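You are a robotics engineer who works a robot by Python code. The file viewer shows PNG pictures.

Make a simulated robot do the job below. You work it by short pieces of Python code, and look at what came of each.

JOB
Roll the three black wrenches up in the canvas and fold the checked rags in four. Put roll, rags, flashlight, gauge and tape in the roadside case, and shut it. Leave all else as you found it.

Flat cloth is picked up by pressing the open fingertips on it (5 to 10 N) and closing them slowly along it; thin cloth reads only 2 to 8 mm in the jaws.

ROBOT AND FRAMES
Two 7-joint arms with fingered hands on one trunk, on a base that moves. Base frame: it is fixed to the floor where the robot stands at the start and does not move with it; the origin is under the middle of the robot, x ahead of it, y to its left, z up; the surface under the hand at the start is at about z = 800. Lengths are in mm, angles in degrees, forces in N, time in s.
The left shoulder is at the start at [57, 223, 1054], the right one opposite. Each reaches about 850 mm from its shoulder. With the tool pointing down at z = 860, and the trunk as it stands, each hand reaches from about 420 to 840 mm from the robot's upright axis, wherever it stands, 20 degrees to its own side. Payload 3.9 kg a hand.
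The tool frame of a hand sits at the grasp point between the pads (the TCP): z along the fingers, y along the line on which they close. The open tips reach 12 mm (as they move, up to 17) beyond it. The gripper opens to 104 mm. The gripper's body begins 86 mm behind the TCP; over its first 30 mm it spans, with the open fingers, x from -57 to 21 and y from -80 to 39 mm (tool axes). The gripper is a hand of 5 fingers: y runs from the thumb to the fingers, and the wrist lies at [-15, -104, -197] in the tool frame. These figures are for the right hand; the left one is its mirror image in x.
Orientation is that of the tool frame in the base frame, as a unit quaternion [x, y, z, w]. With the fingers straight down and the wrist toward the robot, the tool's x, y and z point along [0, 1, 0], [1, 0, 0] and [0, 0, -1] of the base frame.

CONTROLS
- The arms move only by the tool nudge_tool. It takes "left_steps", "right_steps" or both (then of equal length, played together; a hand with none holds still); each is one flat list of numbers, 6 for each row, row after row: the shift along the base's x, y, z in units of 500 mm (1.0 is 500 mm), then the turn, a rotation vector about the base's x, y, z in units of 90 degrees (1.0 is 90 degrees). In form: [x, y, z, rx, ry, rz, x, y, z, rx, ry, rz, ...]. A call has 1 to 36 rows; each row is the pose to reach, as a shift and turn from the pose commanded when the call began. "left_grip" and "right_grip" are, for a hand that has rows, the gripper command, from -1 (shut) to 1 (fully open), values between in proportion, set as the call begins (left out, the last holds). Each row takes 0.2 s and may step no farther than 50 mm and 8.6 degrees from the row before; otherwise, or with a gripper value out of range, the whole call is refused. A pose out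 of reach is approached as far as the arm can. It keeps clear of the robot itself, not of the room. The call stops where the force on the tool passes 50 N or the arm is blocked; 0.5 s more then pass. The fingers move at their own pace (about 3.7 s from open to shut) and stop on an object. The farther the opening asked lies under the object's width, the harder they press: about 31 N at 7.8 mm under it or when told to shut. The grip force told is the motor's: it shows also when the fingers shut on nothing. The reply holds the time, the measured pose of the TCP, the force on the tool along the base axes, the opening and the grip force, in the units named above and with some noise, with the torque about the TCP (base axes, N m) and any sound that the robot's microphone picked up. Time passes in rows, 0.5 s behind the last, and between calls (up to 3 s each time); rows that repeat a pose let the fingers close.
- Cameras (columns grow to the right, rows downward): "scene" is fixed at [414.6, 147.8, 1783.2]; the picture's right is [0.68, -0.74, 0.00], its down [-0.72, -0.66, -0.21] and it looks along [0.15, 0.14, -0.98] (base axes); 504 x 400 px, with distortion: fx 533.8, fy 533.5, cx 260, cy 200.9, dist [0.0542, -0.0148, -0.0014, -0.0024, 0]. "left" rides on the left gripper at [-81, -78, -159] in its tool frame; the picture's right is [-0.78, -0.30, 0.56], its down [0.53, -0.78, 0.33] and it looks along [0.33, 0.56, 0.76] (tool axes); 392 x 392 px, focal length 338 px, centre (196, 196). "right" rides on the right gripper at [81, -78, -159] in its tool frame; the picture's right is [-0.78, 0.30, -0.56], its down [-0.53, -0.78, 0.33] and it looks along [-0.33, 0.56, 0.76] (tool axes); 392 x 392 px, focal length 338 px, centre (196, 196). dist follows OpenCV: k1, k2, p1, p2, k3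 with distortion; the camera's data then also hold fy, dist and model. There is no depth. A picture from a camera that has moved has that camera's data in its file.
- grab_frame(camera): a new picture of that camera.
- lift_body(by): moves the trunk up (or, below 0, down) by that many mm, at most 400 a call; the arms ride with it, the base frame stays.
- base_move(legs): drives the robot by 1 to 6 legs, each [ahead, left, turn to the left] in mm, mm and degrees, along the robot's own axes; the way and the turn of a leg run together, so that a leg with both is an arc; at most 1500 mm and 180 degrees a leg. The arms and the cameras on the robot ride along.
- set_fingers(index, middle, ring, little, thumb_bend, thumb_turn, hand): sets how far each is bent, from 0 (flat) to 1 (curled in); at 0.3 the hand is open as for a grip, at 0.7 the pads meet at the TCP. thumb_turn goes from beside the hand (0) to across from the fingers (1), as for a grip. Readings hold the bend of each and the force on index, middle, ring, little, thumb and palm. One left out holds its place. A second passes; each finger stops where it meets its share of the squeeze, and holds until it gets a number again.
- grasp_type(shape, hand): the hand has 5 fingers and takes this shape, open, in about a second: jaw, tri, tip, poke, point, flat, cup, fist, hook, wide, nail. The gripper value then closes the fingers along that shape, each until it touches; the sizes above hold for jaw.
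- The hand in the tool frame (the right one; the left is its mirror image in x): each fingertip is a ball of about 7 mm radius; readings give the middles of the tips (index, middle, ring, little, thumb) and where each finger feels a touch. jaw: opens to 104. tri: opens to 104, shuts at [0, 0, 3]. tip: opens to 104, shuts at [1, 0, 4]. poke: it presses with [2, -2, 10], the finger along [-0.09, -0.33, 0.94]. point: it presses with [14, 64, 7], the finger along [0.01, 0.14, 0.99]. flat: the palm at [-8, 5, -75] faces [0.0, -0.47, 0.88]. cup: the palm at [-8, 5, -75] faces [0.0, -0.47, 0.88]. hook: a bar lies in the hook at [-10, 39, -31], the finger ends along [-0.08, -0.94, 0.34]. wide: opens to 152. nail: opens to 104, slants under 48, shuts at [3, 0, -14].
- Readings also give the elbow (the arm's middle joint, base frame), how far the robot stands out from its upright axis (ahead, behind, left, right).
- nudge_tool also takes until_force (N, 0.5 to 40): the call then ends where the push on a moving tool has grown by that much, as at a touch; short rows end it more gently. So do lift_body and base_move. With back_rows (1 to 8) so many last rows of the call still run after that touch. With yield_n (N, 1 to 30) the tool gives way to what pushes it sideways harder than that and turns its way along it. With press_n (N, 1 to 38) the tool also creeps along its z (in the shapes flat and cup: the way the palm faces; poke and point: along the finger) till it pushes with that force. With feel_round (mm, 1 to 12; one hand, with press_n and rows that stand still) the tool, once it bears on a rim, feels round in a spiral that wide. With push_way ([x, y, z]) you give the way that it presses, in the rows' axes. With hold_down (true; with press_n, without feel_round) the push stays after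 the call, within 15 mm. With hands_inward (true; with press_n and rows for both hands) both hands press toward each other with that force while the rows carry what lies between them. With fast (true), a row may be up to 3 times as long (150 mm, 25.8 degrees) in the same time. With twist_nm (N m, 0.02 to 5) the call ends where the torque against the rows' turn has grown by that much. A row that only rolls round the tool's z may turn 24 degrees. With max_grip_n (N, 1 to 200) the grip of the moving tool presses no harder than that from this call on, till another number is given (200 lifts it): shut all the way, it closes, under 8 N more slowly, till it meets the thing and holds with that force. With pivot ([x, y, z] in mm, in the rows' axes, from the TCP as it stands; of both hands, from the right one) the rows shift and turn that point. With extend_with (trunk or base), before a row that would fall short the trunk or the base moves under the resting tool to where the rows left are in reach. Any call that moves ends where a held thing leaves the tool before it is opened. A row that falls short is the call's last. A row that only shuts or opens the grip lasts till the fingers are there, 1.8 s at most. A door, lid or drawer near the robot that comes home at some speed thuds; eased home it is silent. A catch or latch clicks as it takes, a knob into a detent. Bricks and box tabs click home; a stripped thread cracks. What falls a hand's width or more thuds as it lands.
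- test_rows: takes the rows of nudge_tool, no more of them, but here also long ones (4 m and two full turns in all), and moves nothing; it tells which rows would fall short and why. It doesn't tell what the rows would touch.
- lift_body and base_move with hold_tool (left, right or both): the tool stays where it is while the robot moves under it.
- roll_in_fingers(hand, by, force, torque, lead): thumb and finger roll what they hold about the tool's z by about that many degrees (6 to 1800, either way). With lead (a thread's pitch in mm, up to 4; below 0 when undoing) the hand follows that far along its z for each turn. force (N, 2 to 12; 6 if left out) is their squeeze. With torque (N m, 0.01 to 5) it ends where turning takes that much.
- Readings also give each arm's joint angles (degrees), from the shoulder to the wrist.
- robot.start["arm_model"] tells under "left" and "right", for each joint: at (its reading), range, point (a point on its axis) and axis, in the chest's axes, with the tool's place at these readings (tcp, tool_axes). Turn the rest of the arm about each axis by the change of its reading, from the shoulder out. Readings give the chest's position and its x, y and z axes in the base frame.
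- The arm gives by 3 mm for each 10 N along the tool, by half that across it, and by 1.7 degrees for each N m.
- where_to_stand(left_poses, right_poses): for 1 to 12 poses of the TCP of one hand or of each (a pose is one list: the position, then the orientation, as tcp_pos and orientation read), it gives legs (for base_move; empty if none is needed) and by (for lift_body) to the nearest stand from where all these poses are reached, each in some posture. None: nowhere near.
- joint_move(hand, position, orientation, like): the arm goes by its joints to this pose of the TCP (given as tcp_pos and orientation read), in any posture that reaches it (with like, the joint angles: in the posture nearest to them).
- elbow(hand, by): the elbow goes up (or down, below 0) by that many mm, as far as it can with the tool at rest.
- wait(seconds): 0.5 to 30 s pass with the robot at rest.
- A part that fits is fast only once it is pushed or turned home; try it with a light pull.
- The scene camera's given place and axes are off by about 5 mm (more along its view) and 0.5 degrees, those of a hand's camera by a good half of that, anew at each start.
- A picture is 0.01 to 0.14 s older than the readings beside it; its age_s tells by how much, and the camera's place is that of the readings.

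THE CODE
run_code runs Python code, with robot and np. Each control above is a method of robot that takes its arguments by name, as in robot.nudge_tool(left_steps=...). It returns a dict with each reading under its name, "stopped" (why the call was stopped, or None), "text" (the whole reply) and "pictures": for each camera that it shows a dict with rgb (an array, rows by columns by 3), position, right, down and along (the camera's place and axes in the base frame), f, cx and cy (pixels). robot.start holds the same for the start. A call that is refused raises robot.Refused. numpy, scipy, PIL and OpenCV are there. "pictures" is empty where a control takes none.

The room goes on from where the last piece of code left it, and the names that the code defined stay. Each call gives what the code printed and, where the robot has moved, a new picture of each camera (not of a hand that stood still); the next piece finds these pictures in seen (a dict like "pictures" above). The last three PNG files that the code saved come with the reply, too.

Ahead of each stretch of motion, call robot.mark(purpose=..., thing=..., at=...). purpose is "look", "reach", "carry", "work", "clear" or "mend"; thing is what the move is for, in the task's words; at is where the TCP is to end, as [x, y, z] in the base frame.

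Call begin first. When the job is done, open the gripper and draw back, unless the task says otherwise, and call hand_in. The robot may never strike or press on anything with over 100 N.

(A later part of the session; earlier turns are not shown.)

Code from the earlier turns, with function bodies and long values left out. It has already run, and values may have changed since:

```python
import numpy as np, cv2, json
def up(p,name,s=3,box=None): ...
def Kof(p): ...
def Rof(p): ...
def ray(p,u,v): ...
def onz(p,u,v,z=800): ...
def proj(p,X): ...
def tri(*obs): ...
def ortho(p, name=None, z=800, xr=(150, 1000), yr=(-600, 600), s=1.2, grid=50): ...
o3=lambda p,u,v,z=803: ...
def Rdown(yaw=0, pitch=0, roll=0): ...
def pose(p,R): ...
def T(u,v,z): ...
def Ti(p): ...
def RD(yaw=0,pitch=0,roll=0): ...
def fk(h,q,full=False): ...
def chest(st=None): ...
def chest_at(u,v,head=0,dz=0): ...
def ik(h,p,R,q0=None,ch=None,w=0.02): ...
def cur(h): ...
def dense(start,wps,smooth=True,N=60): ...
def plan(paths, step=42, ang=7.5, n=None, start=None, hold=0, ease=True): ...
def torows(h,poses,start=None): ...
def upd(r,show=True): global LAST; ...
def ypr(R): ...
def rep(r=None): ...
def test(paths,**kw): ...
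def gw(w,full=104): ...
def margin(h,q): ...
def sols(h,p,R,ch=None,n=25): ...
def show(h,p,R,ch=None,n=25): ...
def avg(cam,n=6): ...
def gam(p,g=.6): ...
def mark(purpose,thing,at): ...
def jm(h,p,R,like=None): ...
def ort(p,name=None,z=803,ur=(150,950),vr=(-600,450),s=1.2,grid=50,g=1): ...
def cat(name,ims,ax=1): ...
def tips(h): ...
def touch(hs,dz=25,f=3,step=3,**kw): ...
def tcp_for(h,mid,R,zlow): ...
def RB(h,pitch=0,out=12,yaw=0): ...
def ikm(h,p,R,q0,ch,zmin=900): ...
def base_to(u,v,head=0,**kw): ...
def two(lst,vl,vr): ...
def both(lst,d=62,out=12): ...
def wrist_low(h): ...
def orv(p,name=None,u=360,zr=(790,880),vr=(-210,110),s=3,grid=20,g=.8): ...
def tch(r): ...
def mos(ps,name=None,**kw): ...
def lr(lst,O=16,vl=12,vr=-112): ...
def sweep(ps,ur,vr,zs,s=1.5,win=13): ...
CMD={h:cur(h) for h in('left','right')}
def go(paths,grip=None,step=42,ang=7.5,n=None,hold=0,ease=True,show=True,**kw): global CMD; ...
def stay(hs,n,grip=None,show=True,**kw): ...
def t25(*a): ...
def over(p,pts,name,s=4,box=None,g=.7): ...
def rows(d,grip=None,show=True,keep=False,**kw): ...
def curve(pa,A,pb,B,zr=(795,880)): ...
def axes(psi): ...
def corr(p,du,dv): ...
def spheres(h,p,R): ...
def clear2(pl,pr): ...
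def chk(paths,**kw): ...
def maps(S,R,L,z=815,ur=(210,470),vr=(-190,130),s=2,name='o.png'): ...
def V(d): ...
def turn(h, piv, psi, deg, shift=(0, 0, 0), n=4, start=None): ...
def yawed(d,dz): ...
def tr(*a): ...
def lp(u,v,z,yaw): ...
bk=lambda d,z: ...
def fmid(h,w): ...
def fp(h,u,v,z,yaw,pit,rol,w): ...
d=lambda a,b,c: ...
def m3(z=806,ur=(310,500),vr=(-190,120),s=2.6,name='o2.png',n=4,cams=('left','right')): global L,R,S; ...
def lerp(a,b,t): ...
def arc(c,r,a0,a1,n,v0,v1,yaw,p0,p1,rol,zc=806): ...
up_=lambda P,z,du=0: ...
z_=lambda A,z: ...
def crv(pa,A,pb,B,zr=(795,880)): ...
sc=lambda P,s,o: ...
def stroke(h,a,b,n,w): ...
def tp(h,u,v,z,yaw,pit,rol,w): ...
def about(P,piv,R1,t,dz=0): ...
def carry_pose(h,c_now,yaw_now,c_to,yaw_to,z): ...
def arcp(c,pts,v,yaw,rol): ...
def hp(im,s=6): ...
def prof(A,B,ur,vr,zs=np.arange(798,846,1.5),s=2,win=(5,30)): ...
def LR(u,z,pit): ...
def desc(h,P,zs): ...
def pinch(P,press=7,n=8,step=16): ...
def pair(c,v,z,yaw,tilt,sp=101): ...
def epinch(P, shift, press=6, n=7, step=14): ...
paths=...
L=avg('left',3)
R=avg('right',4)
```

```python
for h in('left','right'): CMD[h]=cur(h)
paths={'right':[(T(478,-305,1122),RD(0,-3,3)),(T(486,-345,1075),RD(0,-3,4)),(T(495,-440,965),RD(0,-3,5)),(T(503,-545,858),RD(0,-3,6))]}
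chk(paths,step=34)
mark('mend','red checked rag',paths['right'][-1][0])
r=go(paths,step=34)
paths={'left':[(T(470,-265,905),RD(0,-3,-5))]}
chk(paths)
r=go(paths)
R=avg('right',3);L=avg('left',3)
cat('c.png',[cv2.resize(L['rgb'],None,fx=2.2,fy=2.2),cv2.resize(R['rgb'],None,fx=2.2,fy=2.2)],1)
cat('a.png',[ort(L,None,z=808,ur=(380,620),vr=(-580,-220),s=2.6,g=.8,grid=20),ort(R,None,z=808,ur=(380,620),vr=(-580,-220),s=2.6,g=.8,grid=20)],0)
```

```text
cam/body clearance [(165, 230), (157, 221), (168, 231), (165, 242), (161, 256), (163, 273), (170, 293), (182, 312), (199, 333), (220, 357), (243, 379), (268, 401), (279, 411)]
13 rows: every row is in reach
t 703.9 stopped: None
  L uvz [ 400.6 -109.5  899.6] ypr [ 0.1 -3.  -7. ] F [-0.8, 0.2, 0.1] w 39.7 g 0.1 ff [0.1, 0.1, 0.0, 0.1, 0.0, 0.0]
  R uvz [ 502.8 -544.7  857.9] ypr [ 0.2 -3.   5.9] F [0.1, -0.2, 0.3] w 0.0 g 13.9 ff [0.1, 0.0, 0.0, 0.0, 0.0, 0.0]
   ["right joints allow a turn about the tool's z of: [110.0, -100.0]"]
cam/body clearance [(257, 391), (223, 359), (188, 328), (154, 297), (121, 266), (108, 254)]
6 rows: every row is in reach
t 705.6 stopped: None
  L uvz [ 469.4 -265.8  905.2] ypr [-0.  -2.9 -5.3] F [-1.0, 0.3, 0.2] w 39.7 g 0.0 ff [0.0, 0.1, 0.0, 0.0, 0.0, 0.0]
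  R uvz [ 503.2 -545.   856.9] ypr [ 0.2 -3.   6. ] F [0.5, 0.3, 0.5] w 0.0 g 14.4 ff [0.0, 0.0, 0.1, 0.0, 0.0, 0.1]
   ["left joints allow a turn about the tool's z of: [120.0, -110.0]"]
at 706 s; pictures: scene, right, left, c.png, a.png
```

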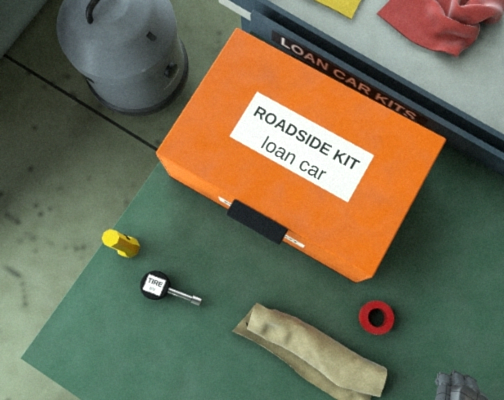

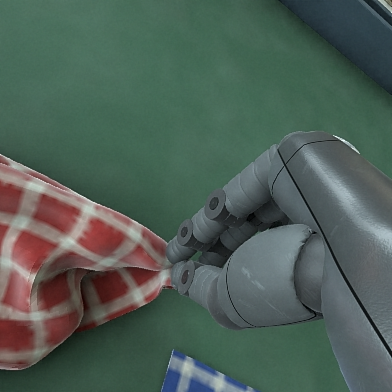

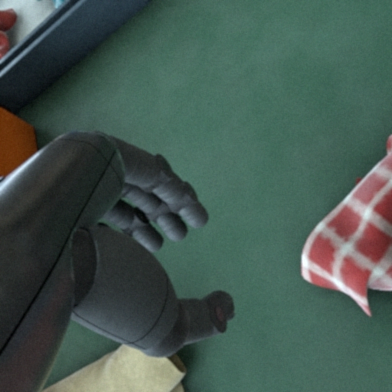

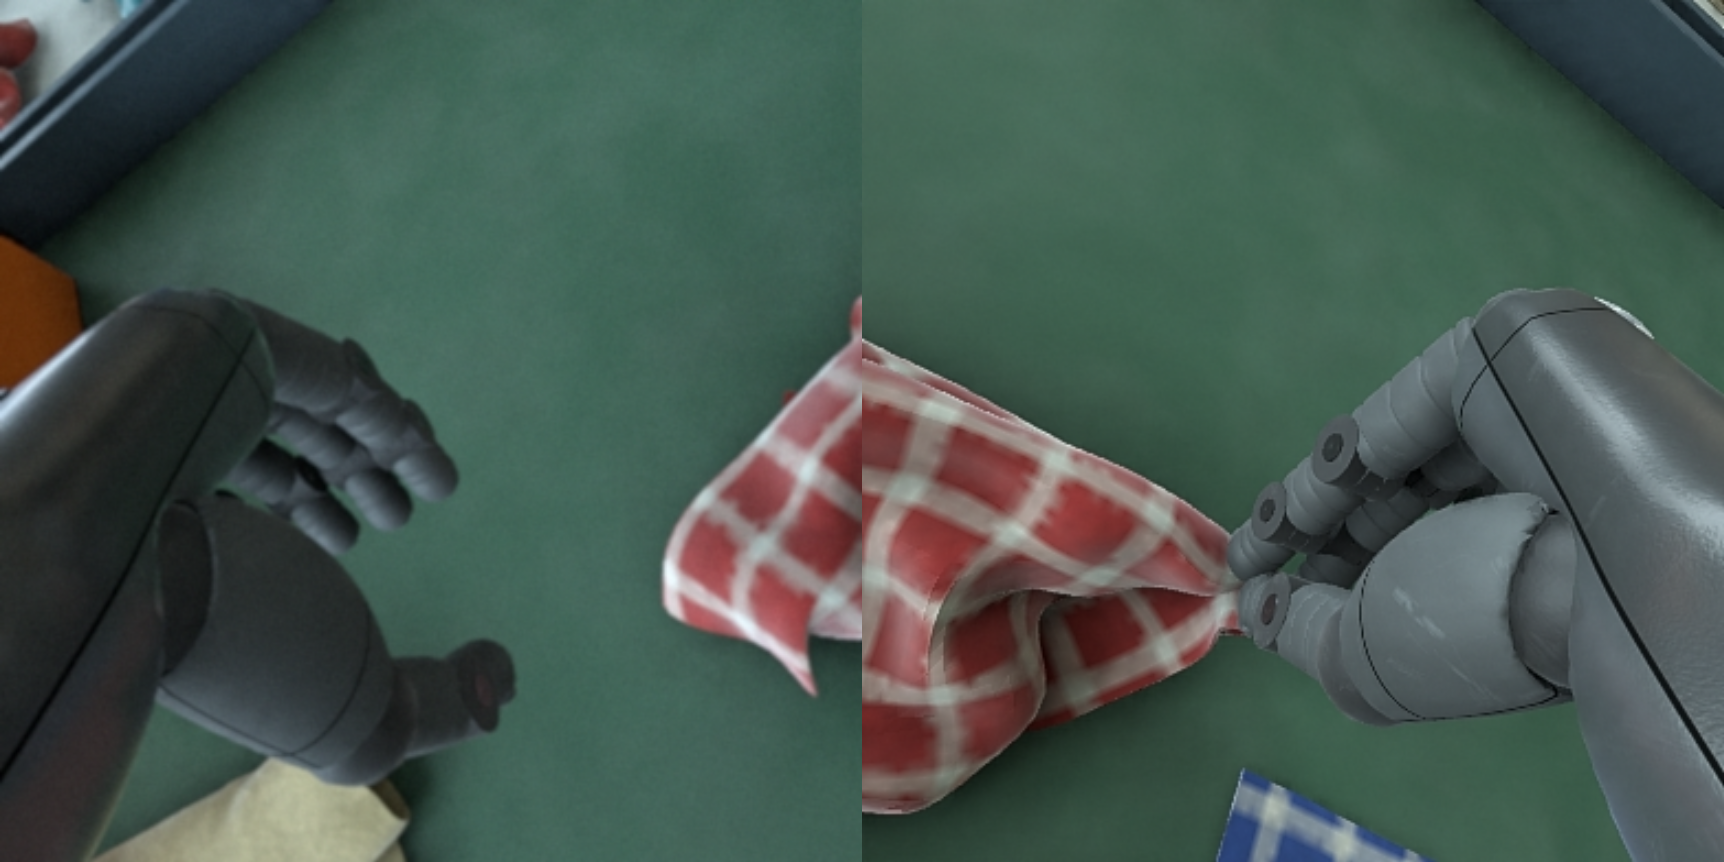

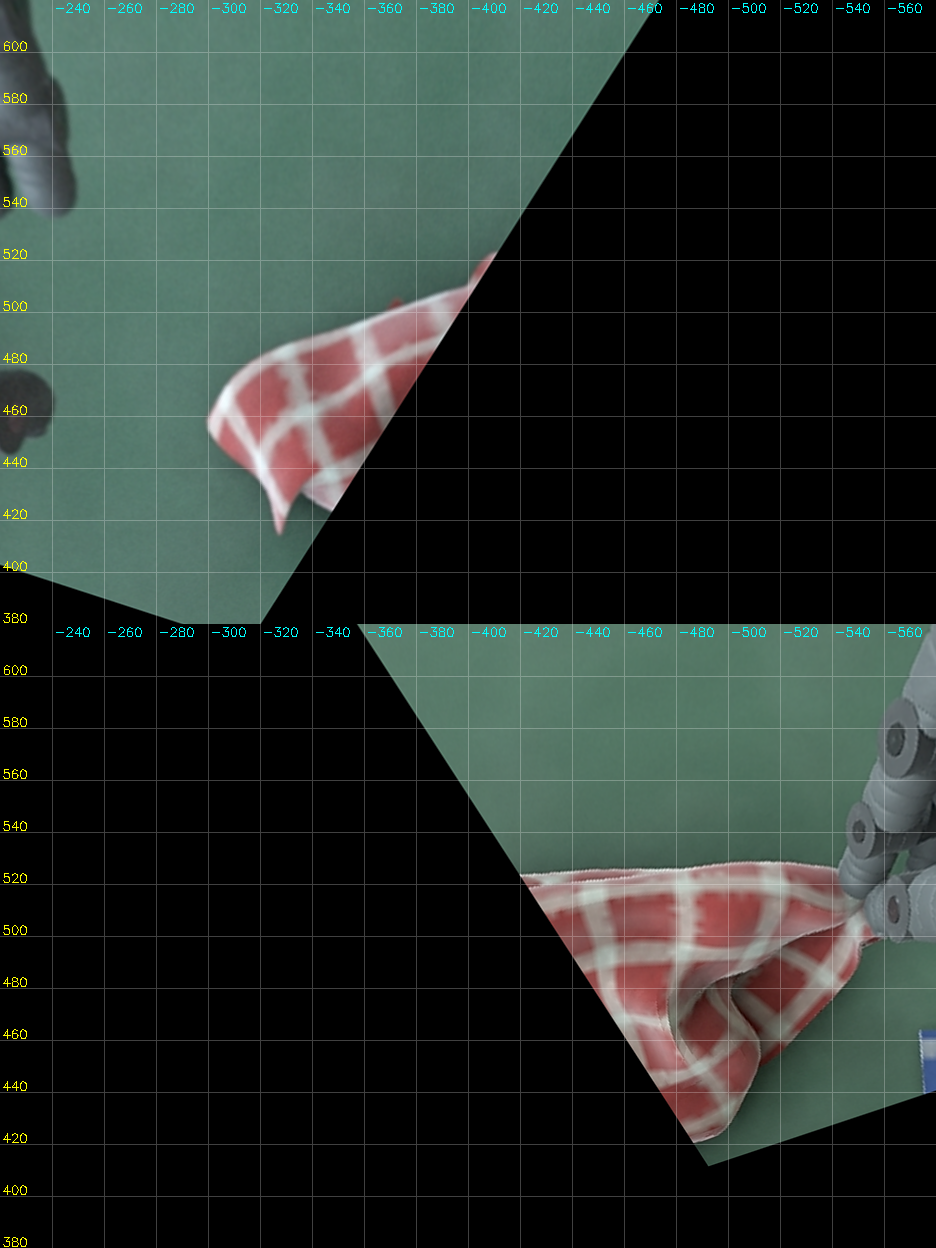

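```python
L1=L
paths={'left':[(T(455,-322,890),RD(-10,0,-5))]}
chk(paths)
mark('mend','red checked rag',T(455,-322,830))
r=go(paths,step=24,grip={'left':gw(50)})
L=avg('left',6)
cat('c.png',[cv2.resize(L1['rgb'][130:340,250:392],None,fx=4,fy=4,interpolation=cv2.INTER_CUBIC),cv2.resize(L['rgb'][130:340,170:392],None,fx=4,fy=4,interpolation=cv2.INTER_CUBIC)],1)
ort(L,'a.png',z=830,ur=(380,560),vr=(-450,-260),s=4,g=.9,grid=10);
```

```text
cam/body clearance [(91, 223), (78, 193)]
2 rows: every row is in reach
t 706.7 stopped: None
  L uvz [ 454.9 -322.2  890.6] ypr [-9.9 -0.1 -4.6] F [-1.2, 0.6, 0.1] w 49.1 g 0.0 ff [0.0, 0.1, 0.0, 0.0, 0.1, 0.1]
  R uvz [ 503.4 -545.5  857.3] ypr [ 0.2 -3.   6. ] F [0.1, -0.1, 0.1] w 0.0 g 13.5 ff [0.0, 0.0, 0.0, 0.1, 0.1, 0.0]
   ["left joints allow a turn about the tool's z of: [130.0, -130.0]"]
at 707 s; pictures: scene, left, c.png, a.png
```

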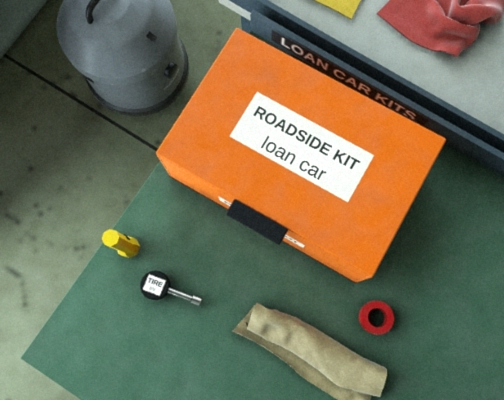

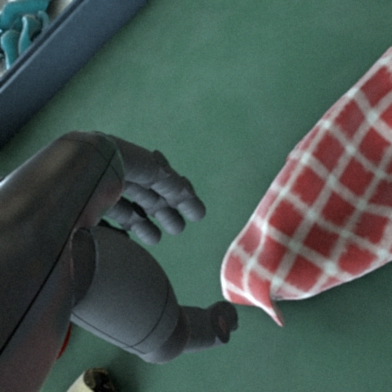

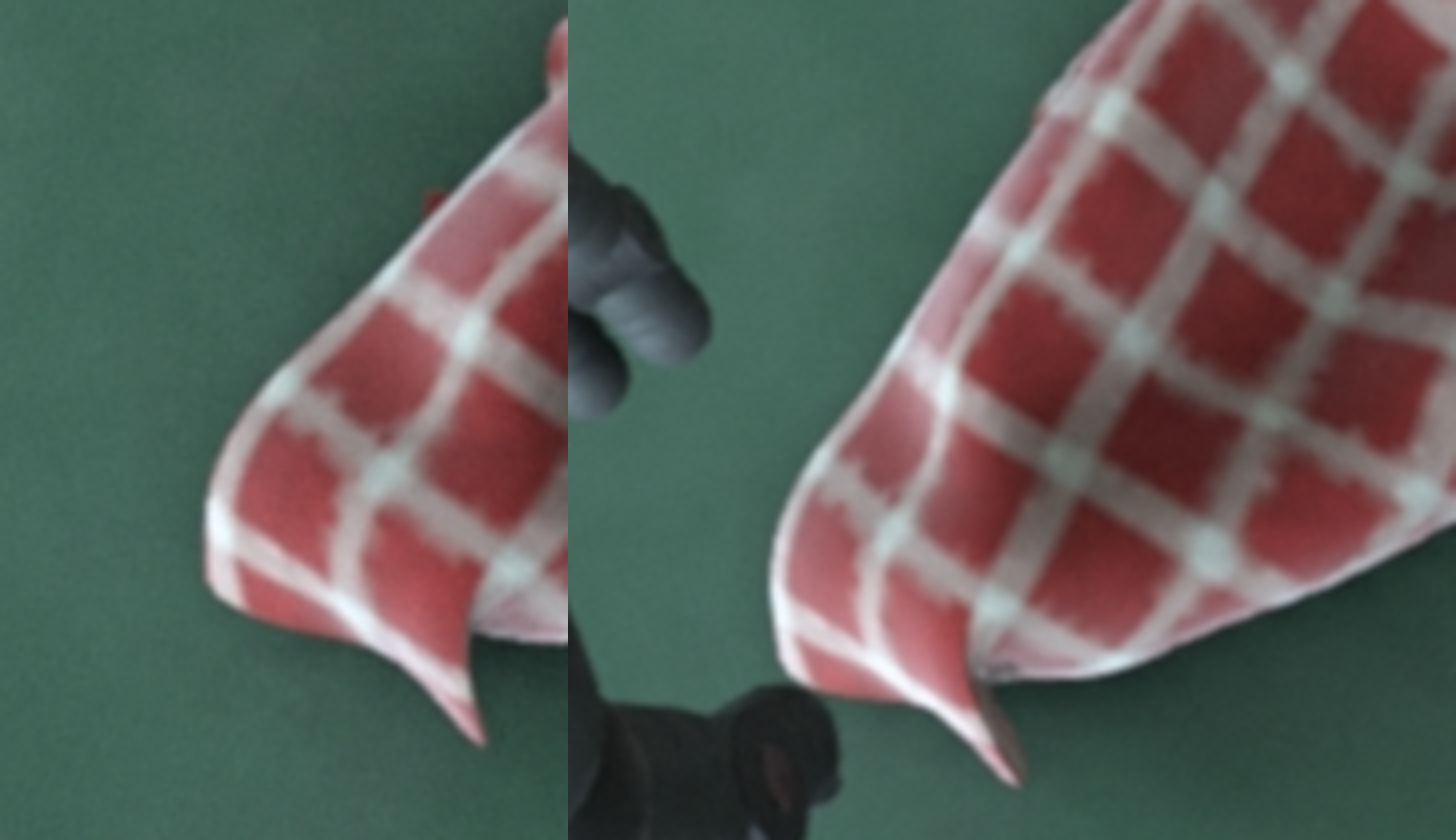

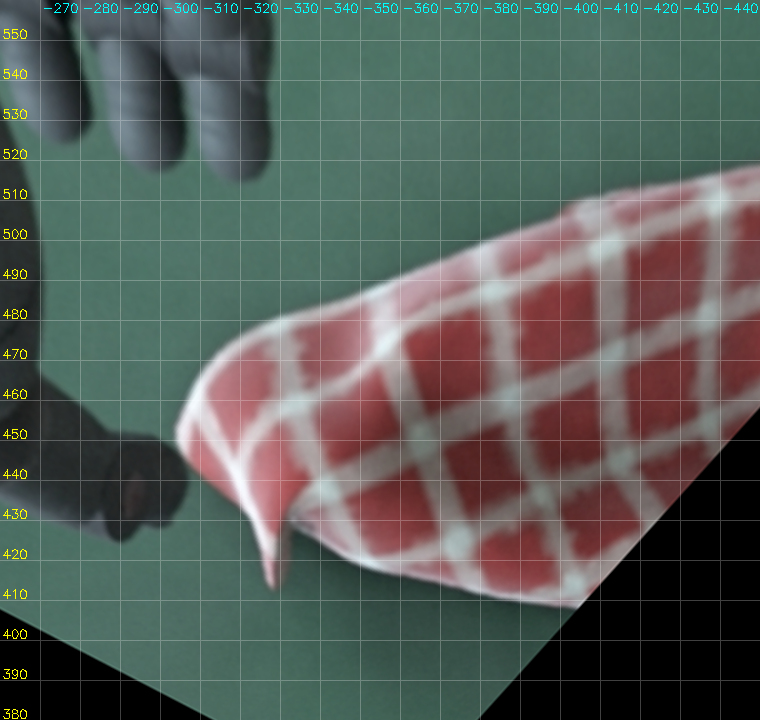

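```python
f1=lambda x,y:(L1,250+(x+.5)/4-.5,130+(y+.5)/4-.5); f2=lambda x,y:(L,170+(x-568+.5)/4-.5,130+(y+.5)/4-.5)
for nm,a,b in (('fold x b10',(220,530),(785,615)),('fold end',(212,590),(790,672)),('fold x b9',(285,385),(822,465)),('a1 x b10',(350,610),(872,665)),('a1 x b9',(387,472),(893,535)),('a1 x b8',(468,335),(945,390)),('a2 x b9',(510,565),(995,605)),('kink',(485,745),(1020,785)),('fold x b8',(395,275),(905,350))):
    print(nm,tr(f1(*a),f2(*b)))
```

```text
fold x b10 (array([ 460.8, -307.9,  825.6]), [0.4, 0.4])
fold end (array([ 453.7, -301.1,  819.1]), [0.0, 0.0])
fold x b9 (array([ 476.3, -330.6,  833.1]), [0.3, 0.3])
a1 x b10 (array([ 436.8, -321.7,  844.7]), [0.3, 0.3])
a1 x b9 (array([ 452.2, -336.9,  845.8]), [0.4, 0.4])
a1 x b8 (array([ 464.7, -358.2,  850. ]), [0.0, 0.0])
a2 x b9 (array([ 432. , -344.6,  848.6]), [0.2, 0.2])
kink (array([ 413.1, -328.2,  828.1]), [0.0, 0.0])
fold x b8 (array([ 483.9, -355.7,  834.3]), [0.6, 0.6])
at 707 s; pictures: none, as the robot has not moved
```

```python
PL=(T(463,-321,817),RD(25,0,-4))
paths={'left':[(PL[0]+d(-2,0,42),RD(18,0,-4)),PL]}
chk(paths)
mark('mend','red checked rag',PL[0])
r=go(paths,step=18,grip={'left':gw(42)})
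L=avg('left',2);up(L,'l0.png',2.2)
CMD['left']=cur('left');p,R_=CMD['left']
sh=R_.apply([0,-1,0])*10;sh[2]=0
r=rows({'left':[(p+sh*k,R_) for k in (.15,.3,.45,.6,.8,1,1,1,1)]},grip={'left':-1},max_grip_n=200)
L=avg('left',3);up(L,'l.png',2.2);print(tips('left').round(1))
```

```text
cam/body clearance [(69, 196), (54, 198), (39, 184), (26, 170), (23, 159), (29, 157)]
6 rows: every row is in reach
t 709.3 stopped: None
  L uvz [ 463.2 -319.7  816.6] ypr [24.5 -0.  -4.2] F [-1.0, 0.2, -0.1] w 40.7 g 0.2 ff [0.1, 0.0, 0.0, 0.1, 0.0, 0.0]
  R uvz [ 503.4 -545.5  857.3] ypr [ 0.2 -3.   6. ] F [0.0, 0.0, 0.2] w 0.0 g 14.2 ff [0.0, 0.0, 0.0, 0.0, 0.1, 0.1]
   ["left joints allow a turn about the tool's z of: [160.0, -100.0]"]
t 711.6 stopped: None
  L uvz [ 454.5 -324.2  816.9] ypr [24.5 -0.  -4.2] F [-1.3, 0.5, 1.1] w 0.0 g 30.8 ff [0.0, 0.1, 0.0, 0.0, 0.1, 0.0]
  R uvz [ 503.3 -545.6  857.3] ypr [ 0.2 -3.   6. ] F [0.1, 0.0, 0.3] w 0.0 g 14.2 ff [0.1, 0.0, 0.0, 0.0, 0.1, 0.0]
   ["left joints allow a turn about the tool's z of: [170.0, -100.0]"]
[[ 460.4 -327.6  812.3]
 [ 452.5 -314.1  811.6]
 [ 443.  -298.6  814.7]
 [ 437.8 -285.6  825.7]
 [ 446.1 -329.4  812.8]]
at 712 s; pictures: scene, left, l0.png, l.png
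```

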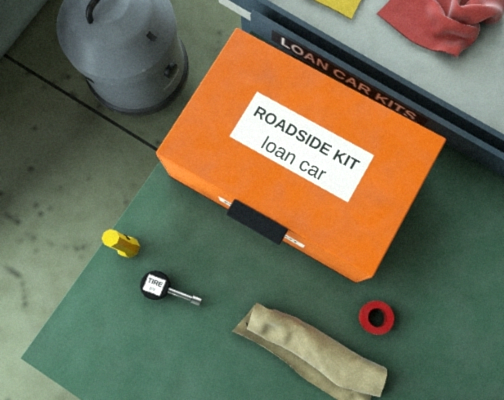

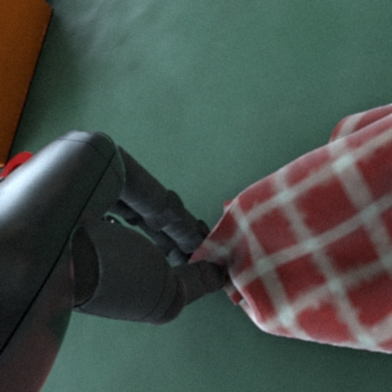

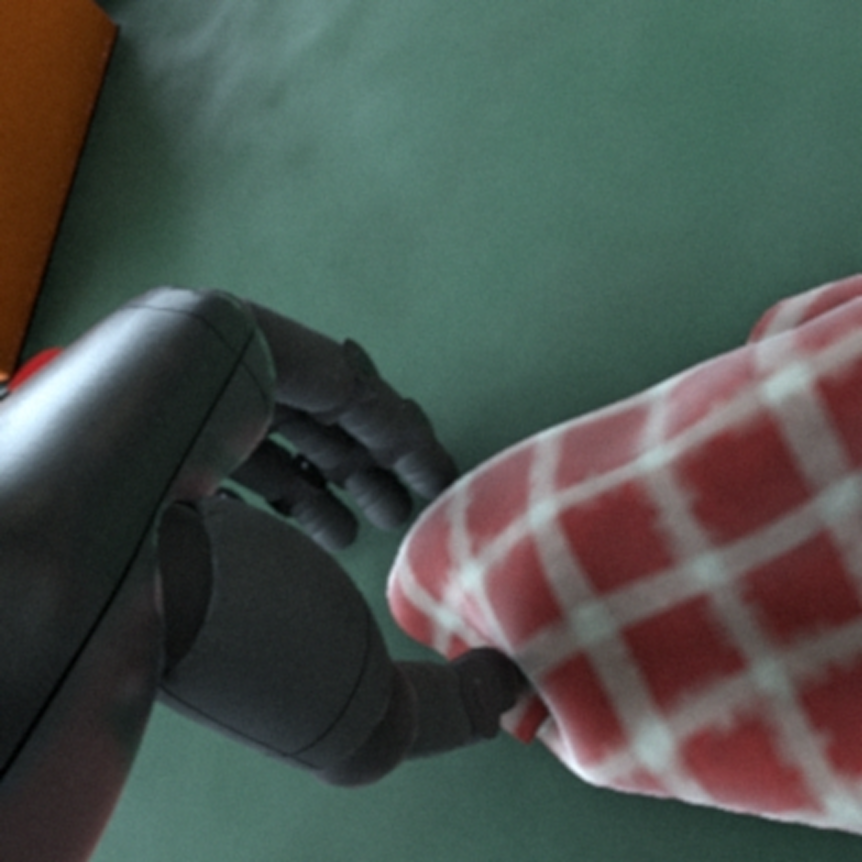

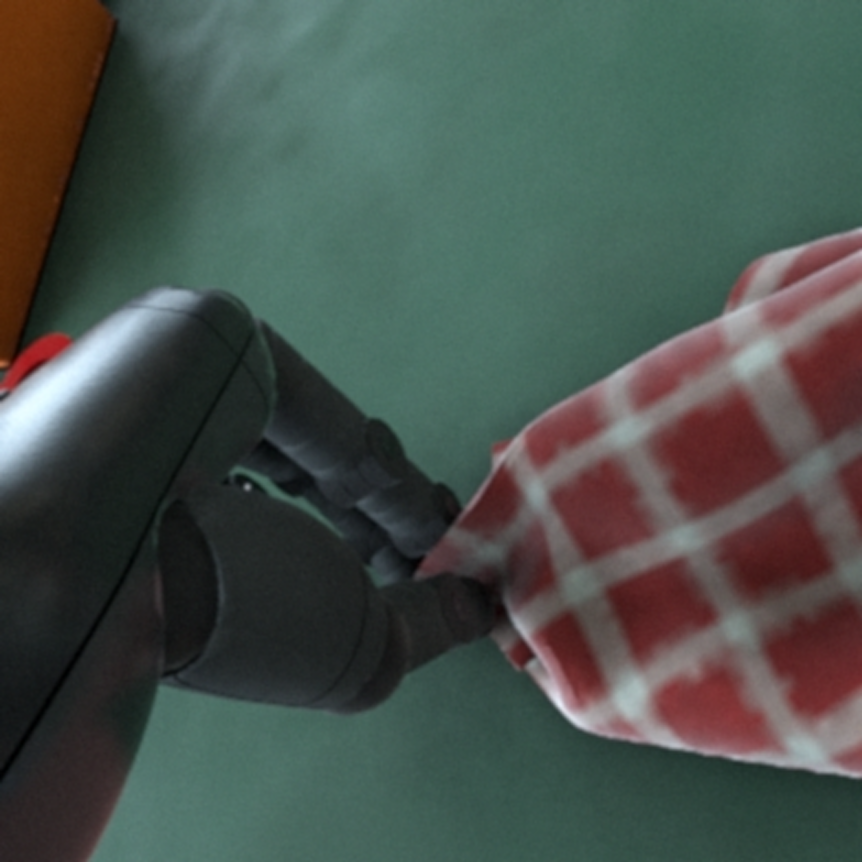

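```python
for h in('left','right'): CMD[h]=cur(h)
paths={'left':[(T(450,-318,860),RD(20,0,-4)),(T(410,-290,935),RD(8,-5,-3)),(T(335,-264,972),RD(0,-10,-3))],
       'right':[(T(490,-540,875),RD(0,-3,5)),(T(428,-519,938),RD(0,-6,4)),(T(335,-499,972),RD(0,-10,3))]}
chk(paths,step=26)
mark('mend','red checked rag',paths['right'][-1][0])
r=go(paths,step=26,hold=3)
R=avg('right',3);L=avg('left',3)
cat('c.png',[cv2.resize(L['rgb'],None,fx=2.2,fy=2.2),cv2.resize(R['rgb'],None,fx=2.2,fy=2.2)],1)
```

```text
cam/body clearance [(23, 156), (18, 156), (18, 160), (20, 165), (24, 170), (28, 176), (30, 180), (33, 184), (36, 187), (38, 190), (39, 191)]
11 rows: every row is in reach
t 714.6 stopped: None
  L uvz [ 334.6 -263.2  972.5] ypr [  0.4 -10.1  -3. ] F [-1.1, 0.1, -0.3] w 0.0 g 31.2 ff [0.0, 0.0, 0.0, 0.0, 0.0, 0.0]
  R uvz [ 334.8 -498.6  972.6] ypr [ -0.2 -10.1   3.2] F [0.1, 0.0, 0.1] w 0.0 g 13.8 ff [0.1, 0.1, 0.0, 0.0, 0.0, 0.0]
   ["left joints allow a turn about the tool's z of: [200.0, -140.0]", "right joints allow a turn about the tool's z of: [140.0, -200.0]"]
at 716 s; pictures: scene, right, left, c.png
```

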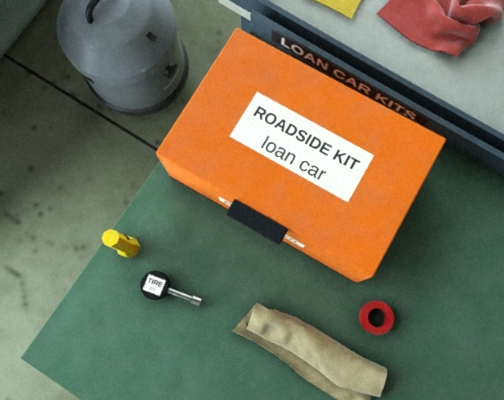

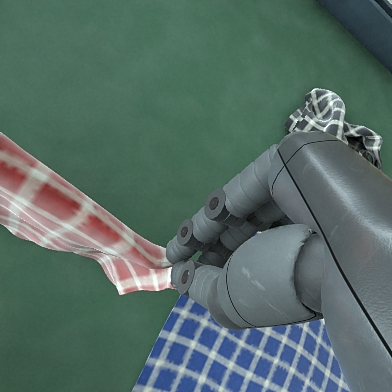

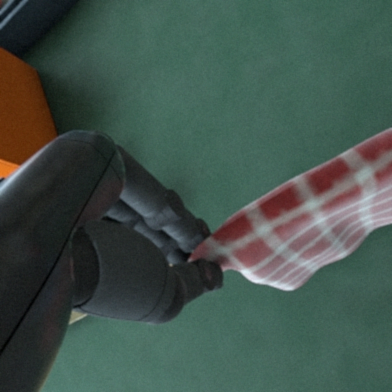

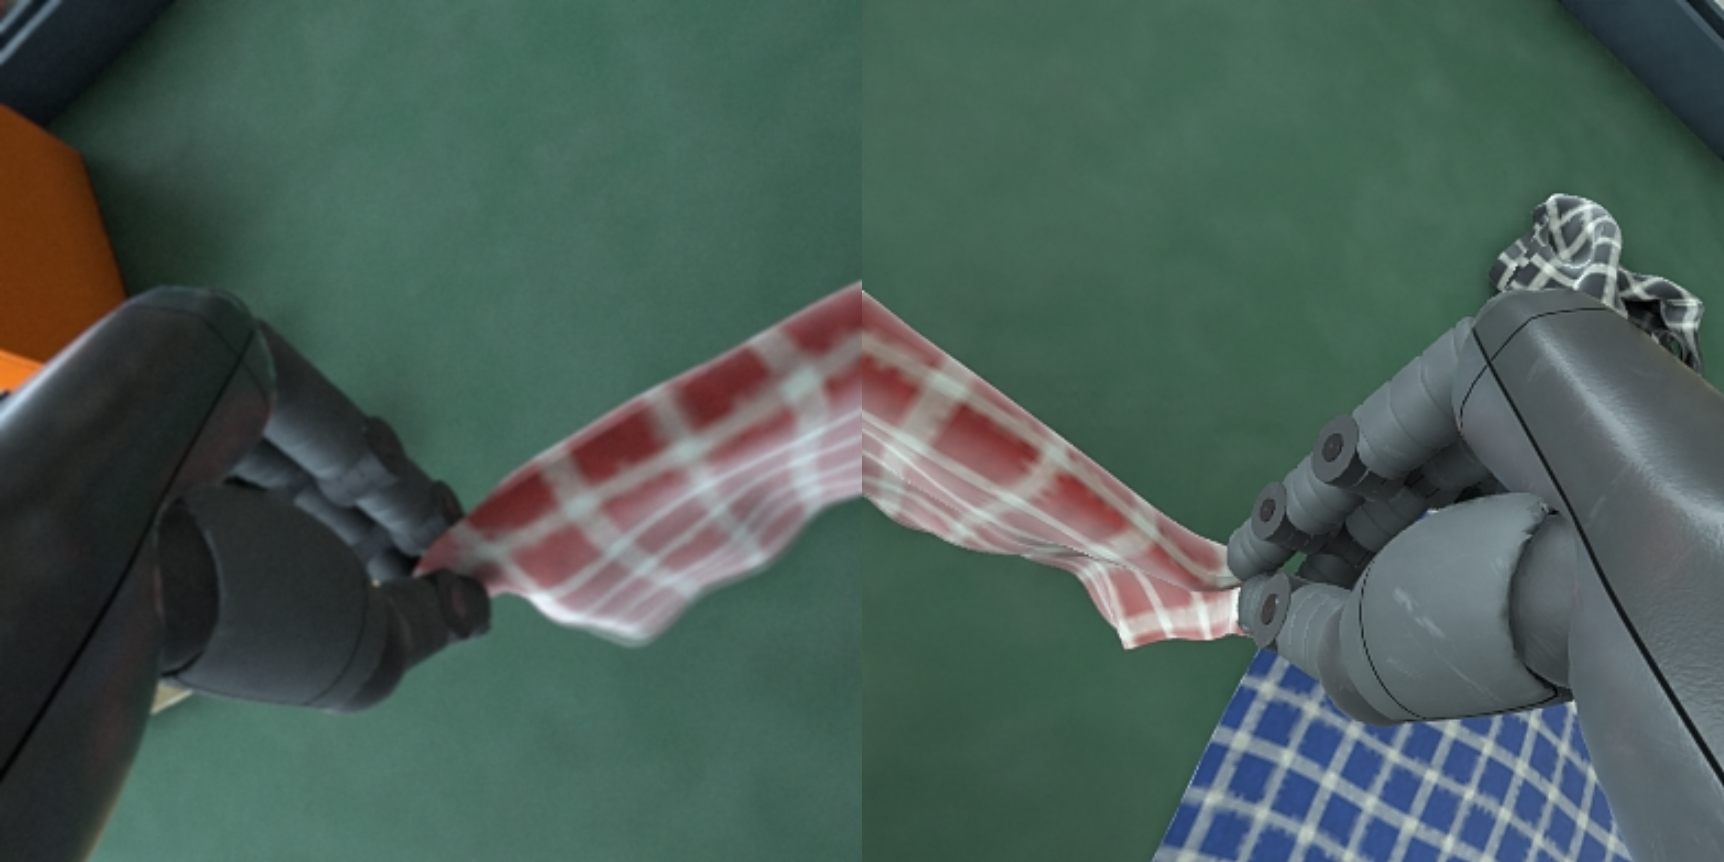

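```python
for i in range(3):
    pl,Rl=CMD['left'];pr,Rr=CMD['right']
    k=6 if i==0 else 3
    r=rows({'left':[(pl+d(0,k,0),Rl)]*3,'right':[(pr+d(0,-k,0),Rr)]*3},keep=True)
    if r['right_ft_force'][1]>0.35: break
R=avg('right',3);L=avg('left',3)
cat('c.png',[cv2.resize(L['rgb'],None,fx=2.2,fy=2.2),cv2.resize(R['rgb'],None,fx=2.2,fy=2.2)],1)
cat('a.png',[ort(L,None,z=850,ur=(280,420),vr=(-560,-200),s=3,g=.8,grid=20),ort(R,None,z=850,ur=(280,420),vr=(-560,-200),s=3,g=.8,grid=20)],0)
```

```text
t 717.2 stopped: None
  L uvz [ 335.  -257.2  972.2] ypr [  0.4 -10.1  -3. ] F [-0.8, -1.9, -0.2] w 0.0 g 31.0 ff [0.0, 0.0, 0.1, 0.1, 0.0, 0.0]
  R uvz [ 334.7 -503.7  972.4] ypr [ -0.2 -10.1   3.2] F [-0.2, 1.9, 0.4] w 0.0 g 13.6 ff [0.1, 0.1, 0.1, 0.0, 0.0, 0.0]
   ["left joints allow a turn about the tool's z of: [200.0, -140.0]", "right joints allow a turn about the tool's z of: [140.0, -200.0]"]
at 719 s; pictures: scene, right, left, c.png, a.png
```

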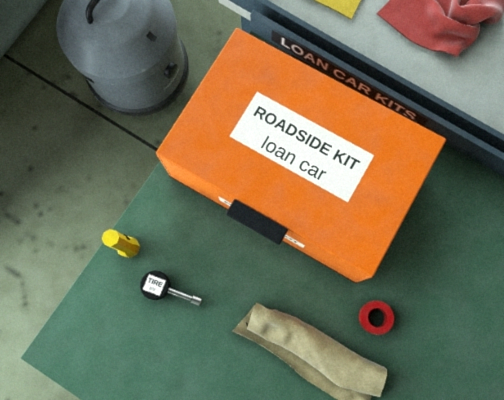

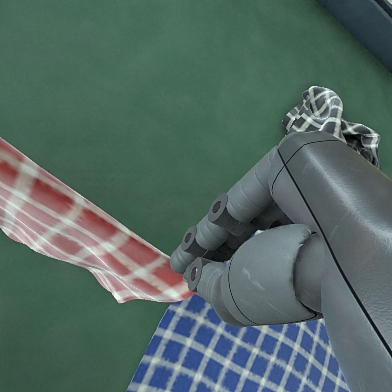

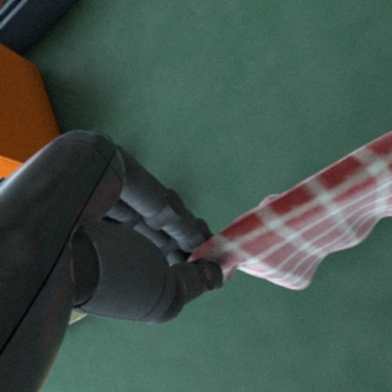

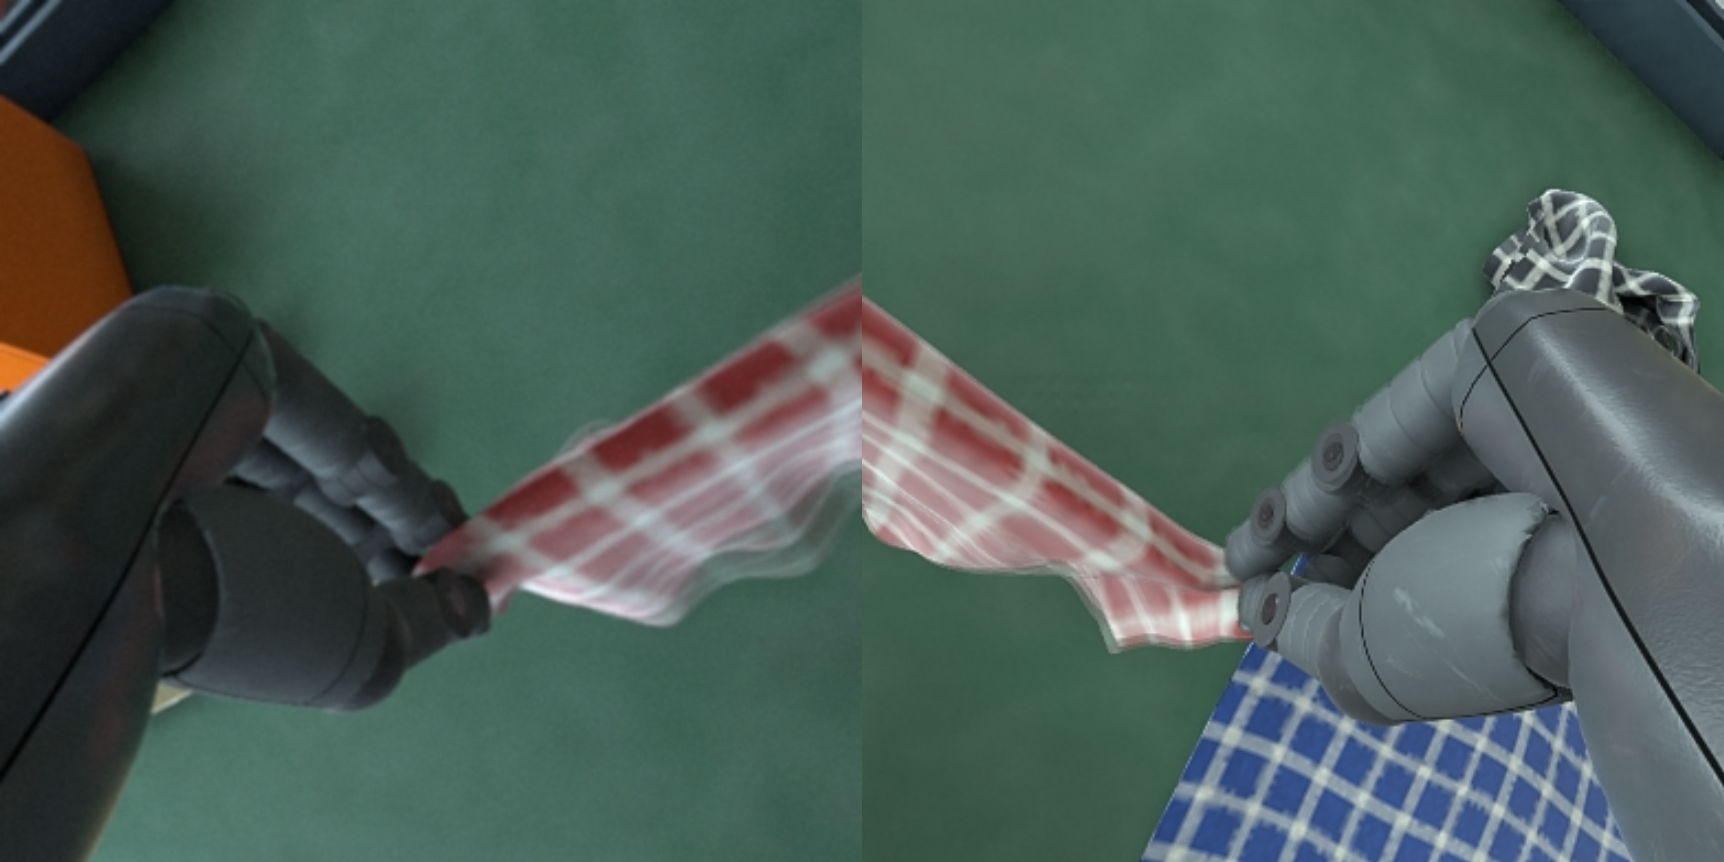

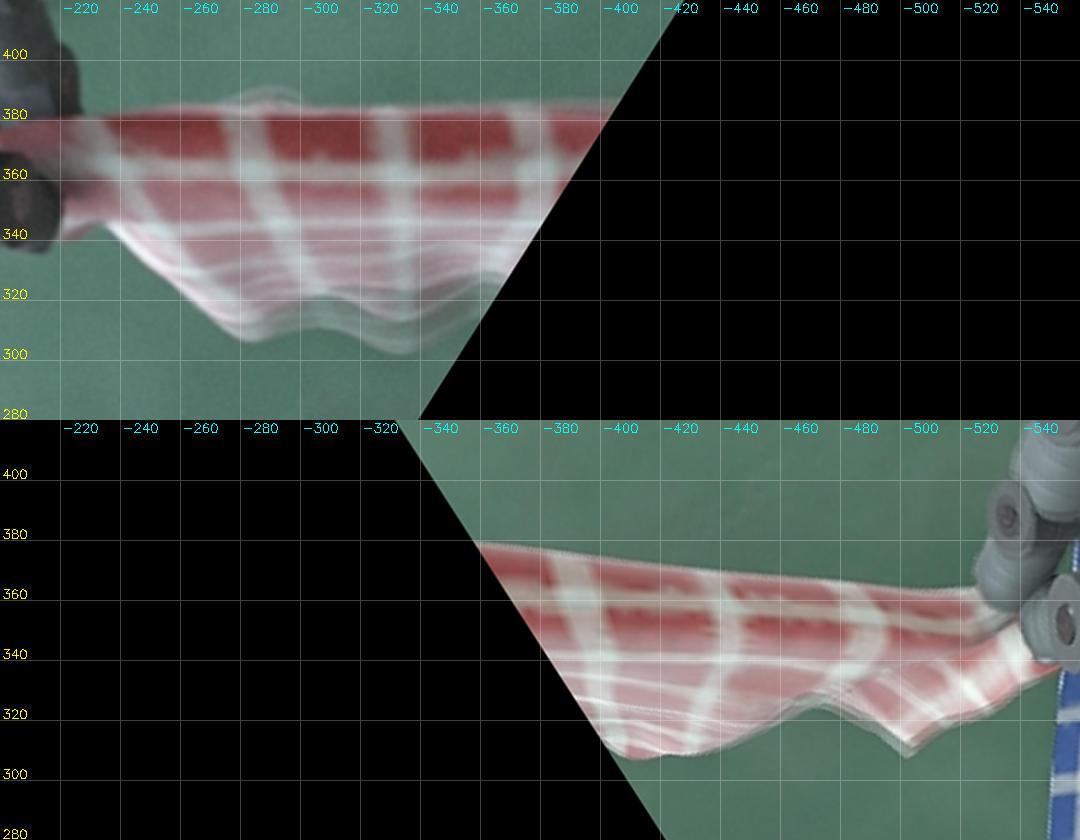

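```python
seq=[(336,964,-11),(342,951,-12),(358,934,-13),(381,913,-15),(406,890,-17),(431,868,-19),(455,848,-21),(475,833,-22),(490,823,-22),(497,819,-22)]
pp={'left':[(T(u,-258.5,z),RD(0,p_,-3)) for u,z,p_ in seq],'right':[(T(u,-502.5,z),RD(0,p_,3)) for u,z,p_ in seq]}
print(robot.test_rows(**{h+'_steps':torows(h,pp[h],CMD[h]) for h in pp})['text'].split('\n')[0])
mark('work','red checked rag, first fold',pp['right'][-1][0])
r=rows(pp,keep=True)
R=avg('right',3);L=avg('left',3)
cat('c.png',[cv2.resize(L['rgb'],None,fx=2.2,fy=2.2),cv2.resize(R['rgb'],None,fx=2.2,fy=2.2)],1)
```

```text
every row is in reach
t 723.4 stopped: None
  L uvz [ 496.7 -257.5  818.8] ypr [  0.4 -22.1  -3.1] F [-0.9, 0.4, -0.1] w 0.0 g 31.4 ff [0.0, 0.1, 0.0, 0.0, 0.0, 0.0]
  R uvz [ 496.2 -501.8  818.7] ypr [ -0.1 -22.1   3.1] F [0.0, -0.2, 0.1] w 0.0 g 2.5 ff [0.0, 0.0, 0.0, 0.1, 0.0, 0.0]
   ["left joints allow a turn about the tool's z of: [70.0, -70.0]", "right joints allow a turn about the tool's z of: [70.0, -70.0]"]
at 723 s; pictures: scene, right, left, c.png
```

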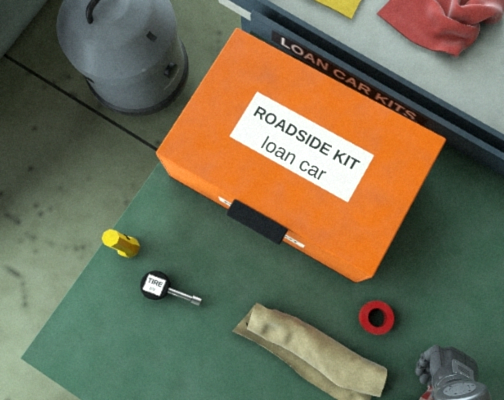

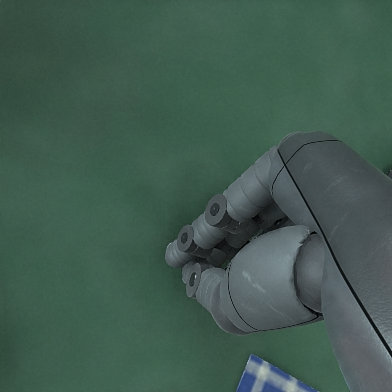

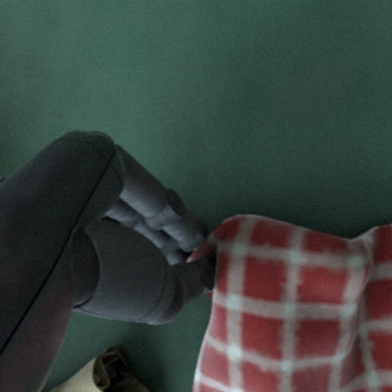

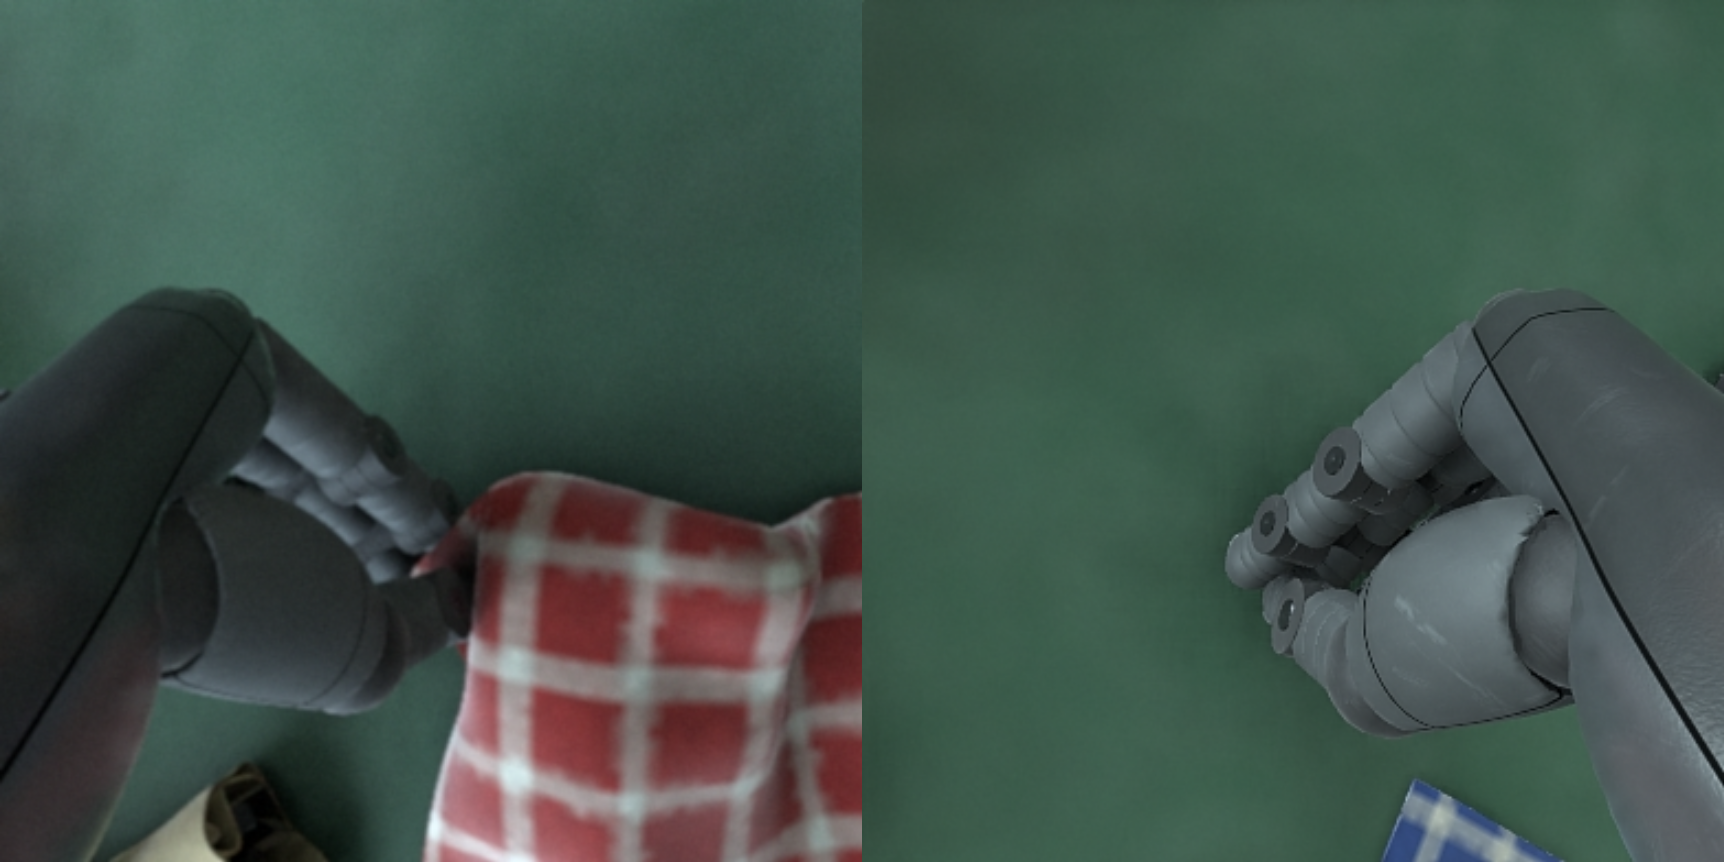

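```python
CMD['right']=cur('right')
paths={'right':[(T(470,-490,870),RD(0,-14,4)),(T(400,-470,925),RD(0,-6,5))]}
chk(paths)
mark('mend','red checked rag',paths['right'][-1][0])
r=go(paths,grip={'right':gw(44)},step=30)
R=avg('right',4);L=avg('left',3)
cat('c.png',[cv2.resize(L['rgb'],None,fx=2.2,fy=2.2),cv2.resize(R['rgb'],None,fx=2.2,fy=2.2)],1)
cat('a.png',[ort(L,None,z=815,ur=(280,540),vr=(-520,-220),s=2.6,g=.8,grid=20),ort(R,None,z=815,ur=(280,540),vr=(-520,-220),s=2.6,g=.8,grid=20)],1)
```

```text
cam/body clearance [(50, 200), (65, 200), (92, 190), (112, 186), (112, 187)]
5 rows: every row is in reach
t 725.5 stopped: None
  L uvz [ 496.8 -257.7  818.6] ypr [  0.4 -22.   -3. ] F [-1.0, 0.2, -0.3] w 0.0 g 31.3 ff [0.0, 0.0, 0.0, 0.1, 0.0, 0.1]
  R uvz [ 401.  -470.4  925.4] ypr [ 0.1 -6.1  4.8] F [0.2, -0.2, 0.2] w 43.7 g 0.1 ff [0.0, 0.0, 0.1, 0.0, 0.1, 0.0]
   ["right joints allow a turn about the tool's z of: [140.0, -150.0]"]
at 726 s; pictures: scene, right, c.png, a.png
```

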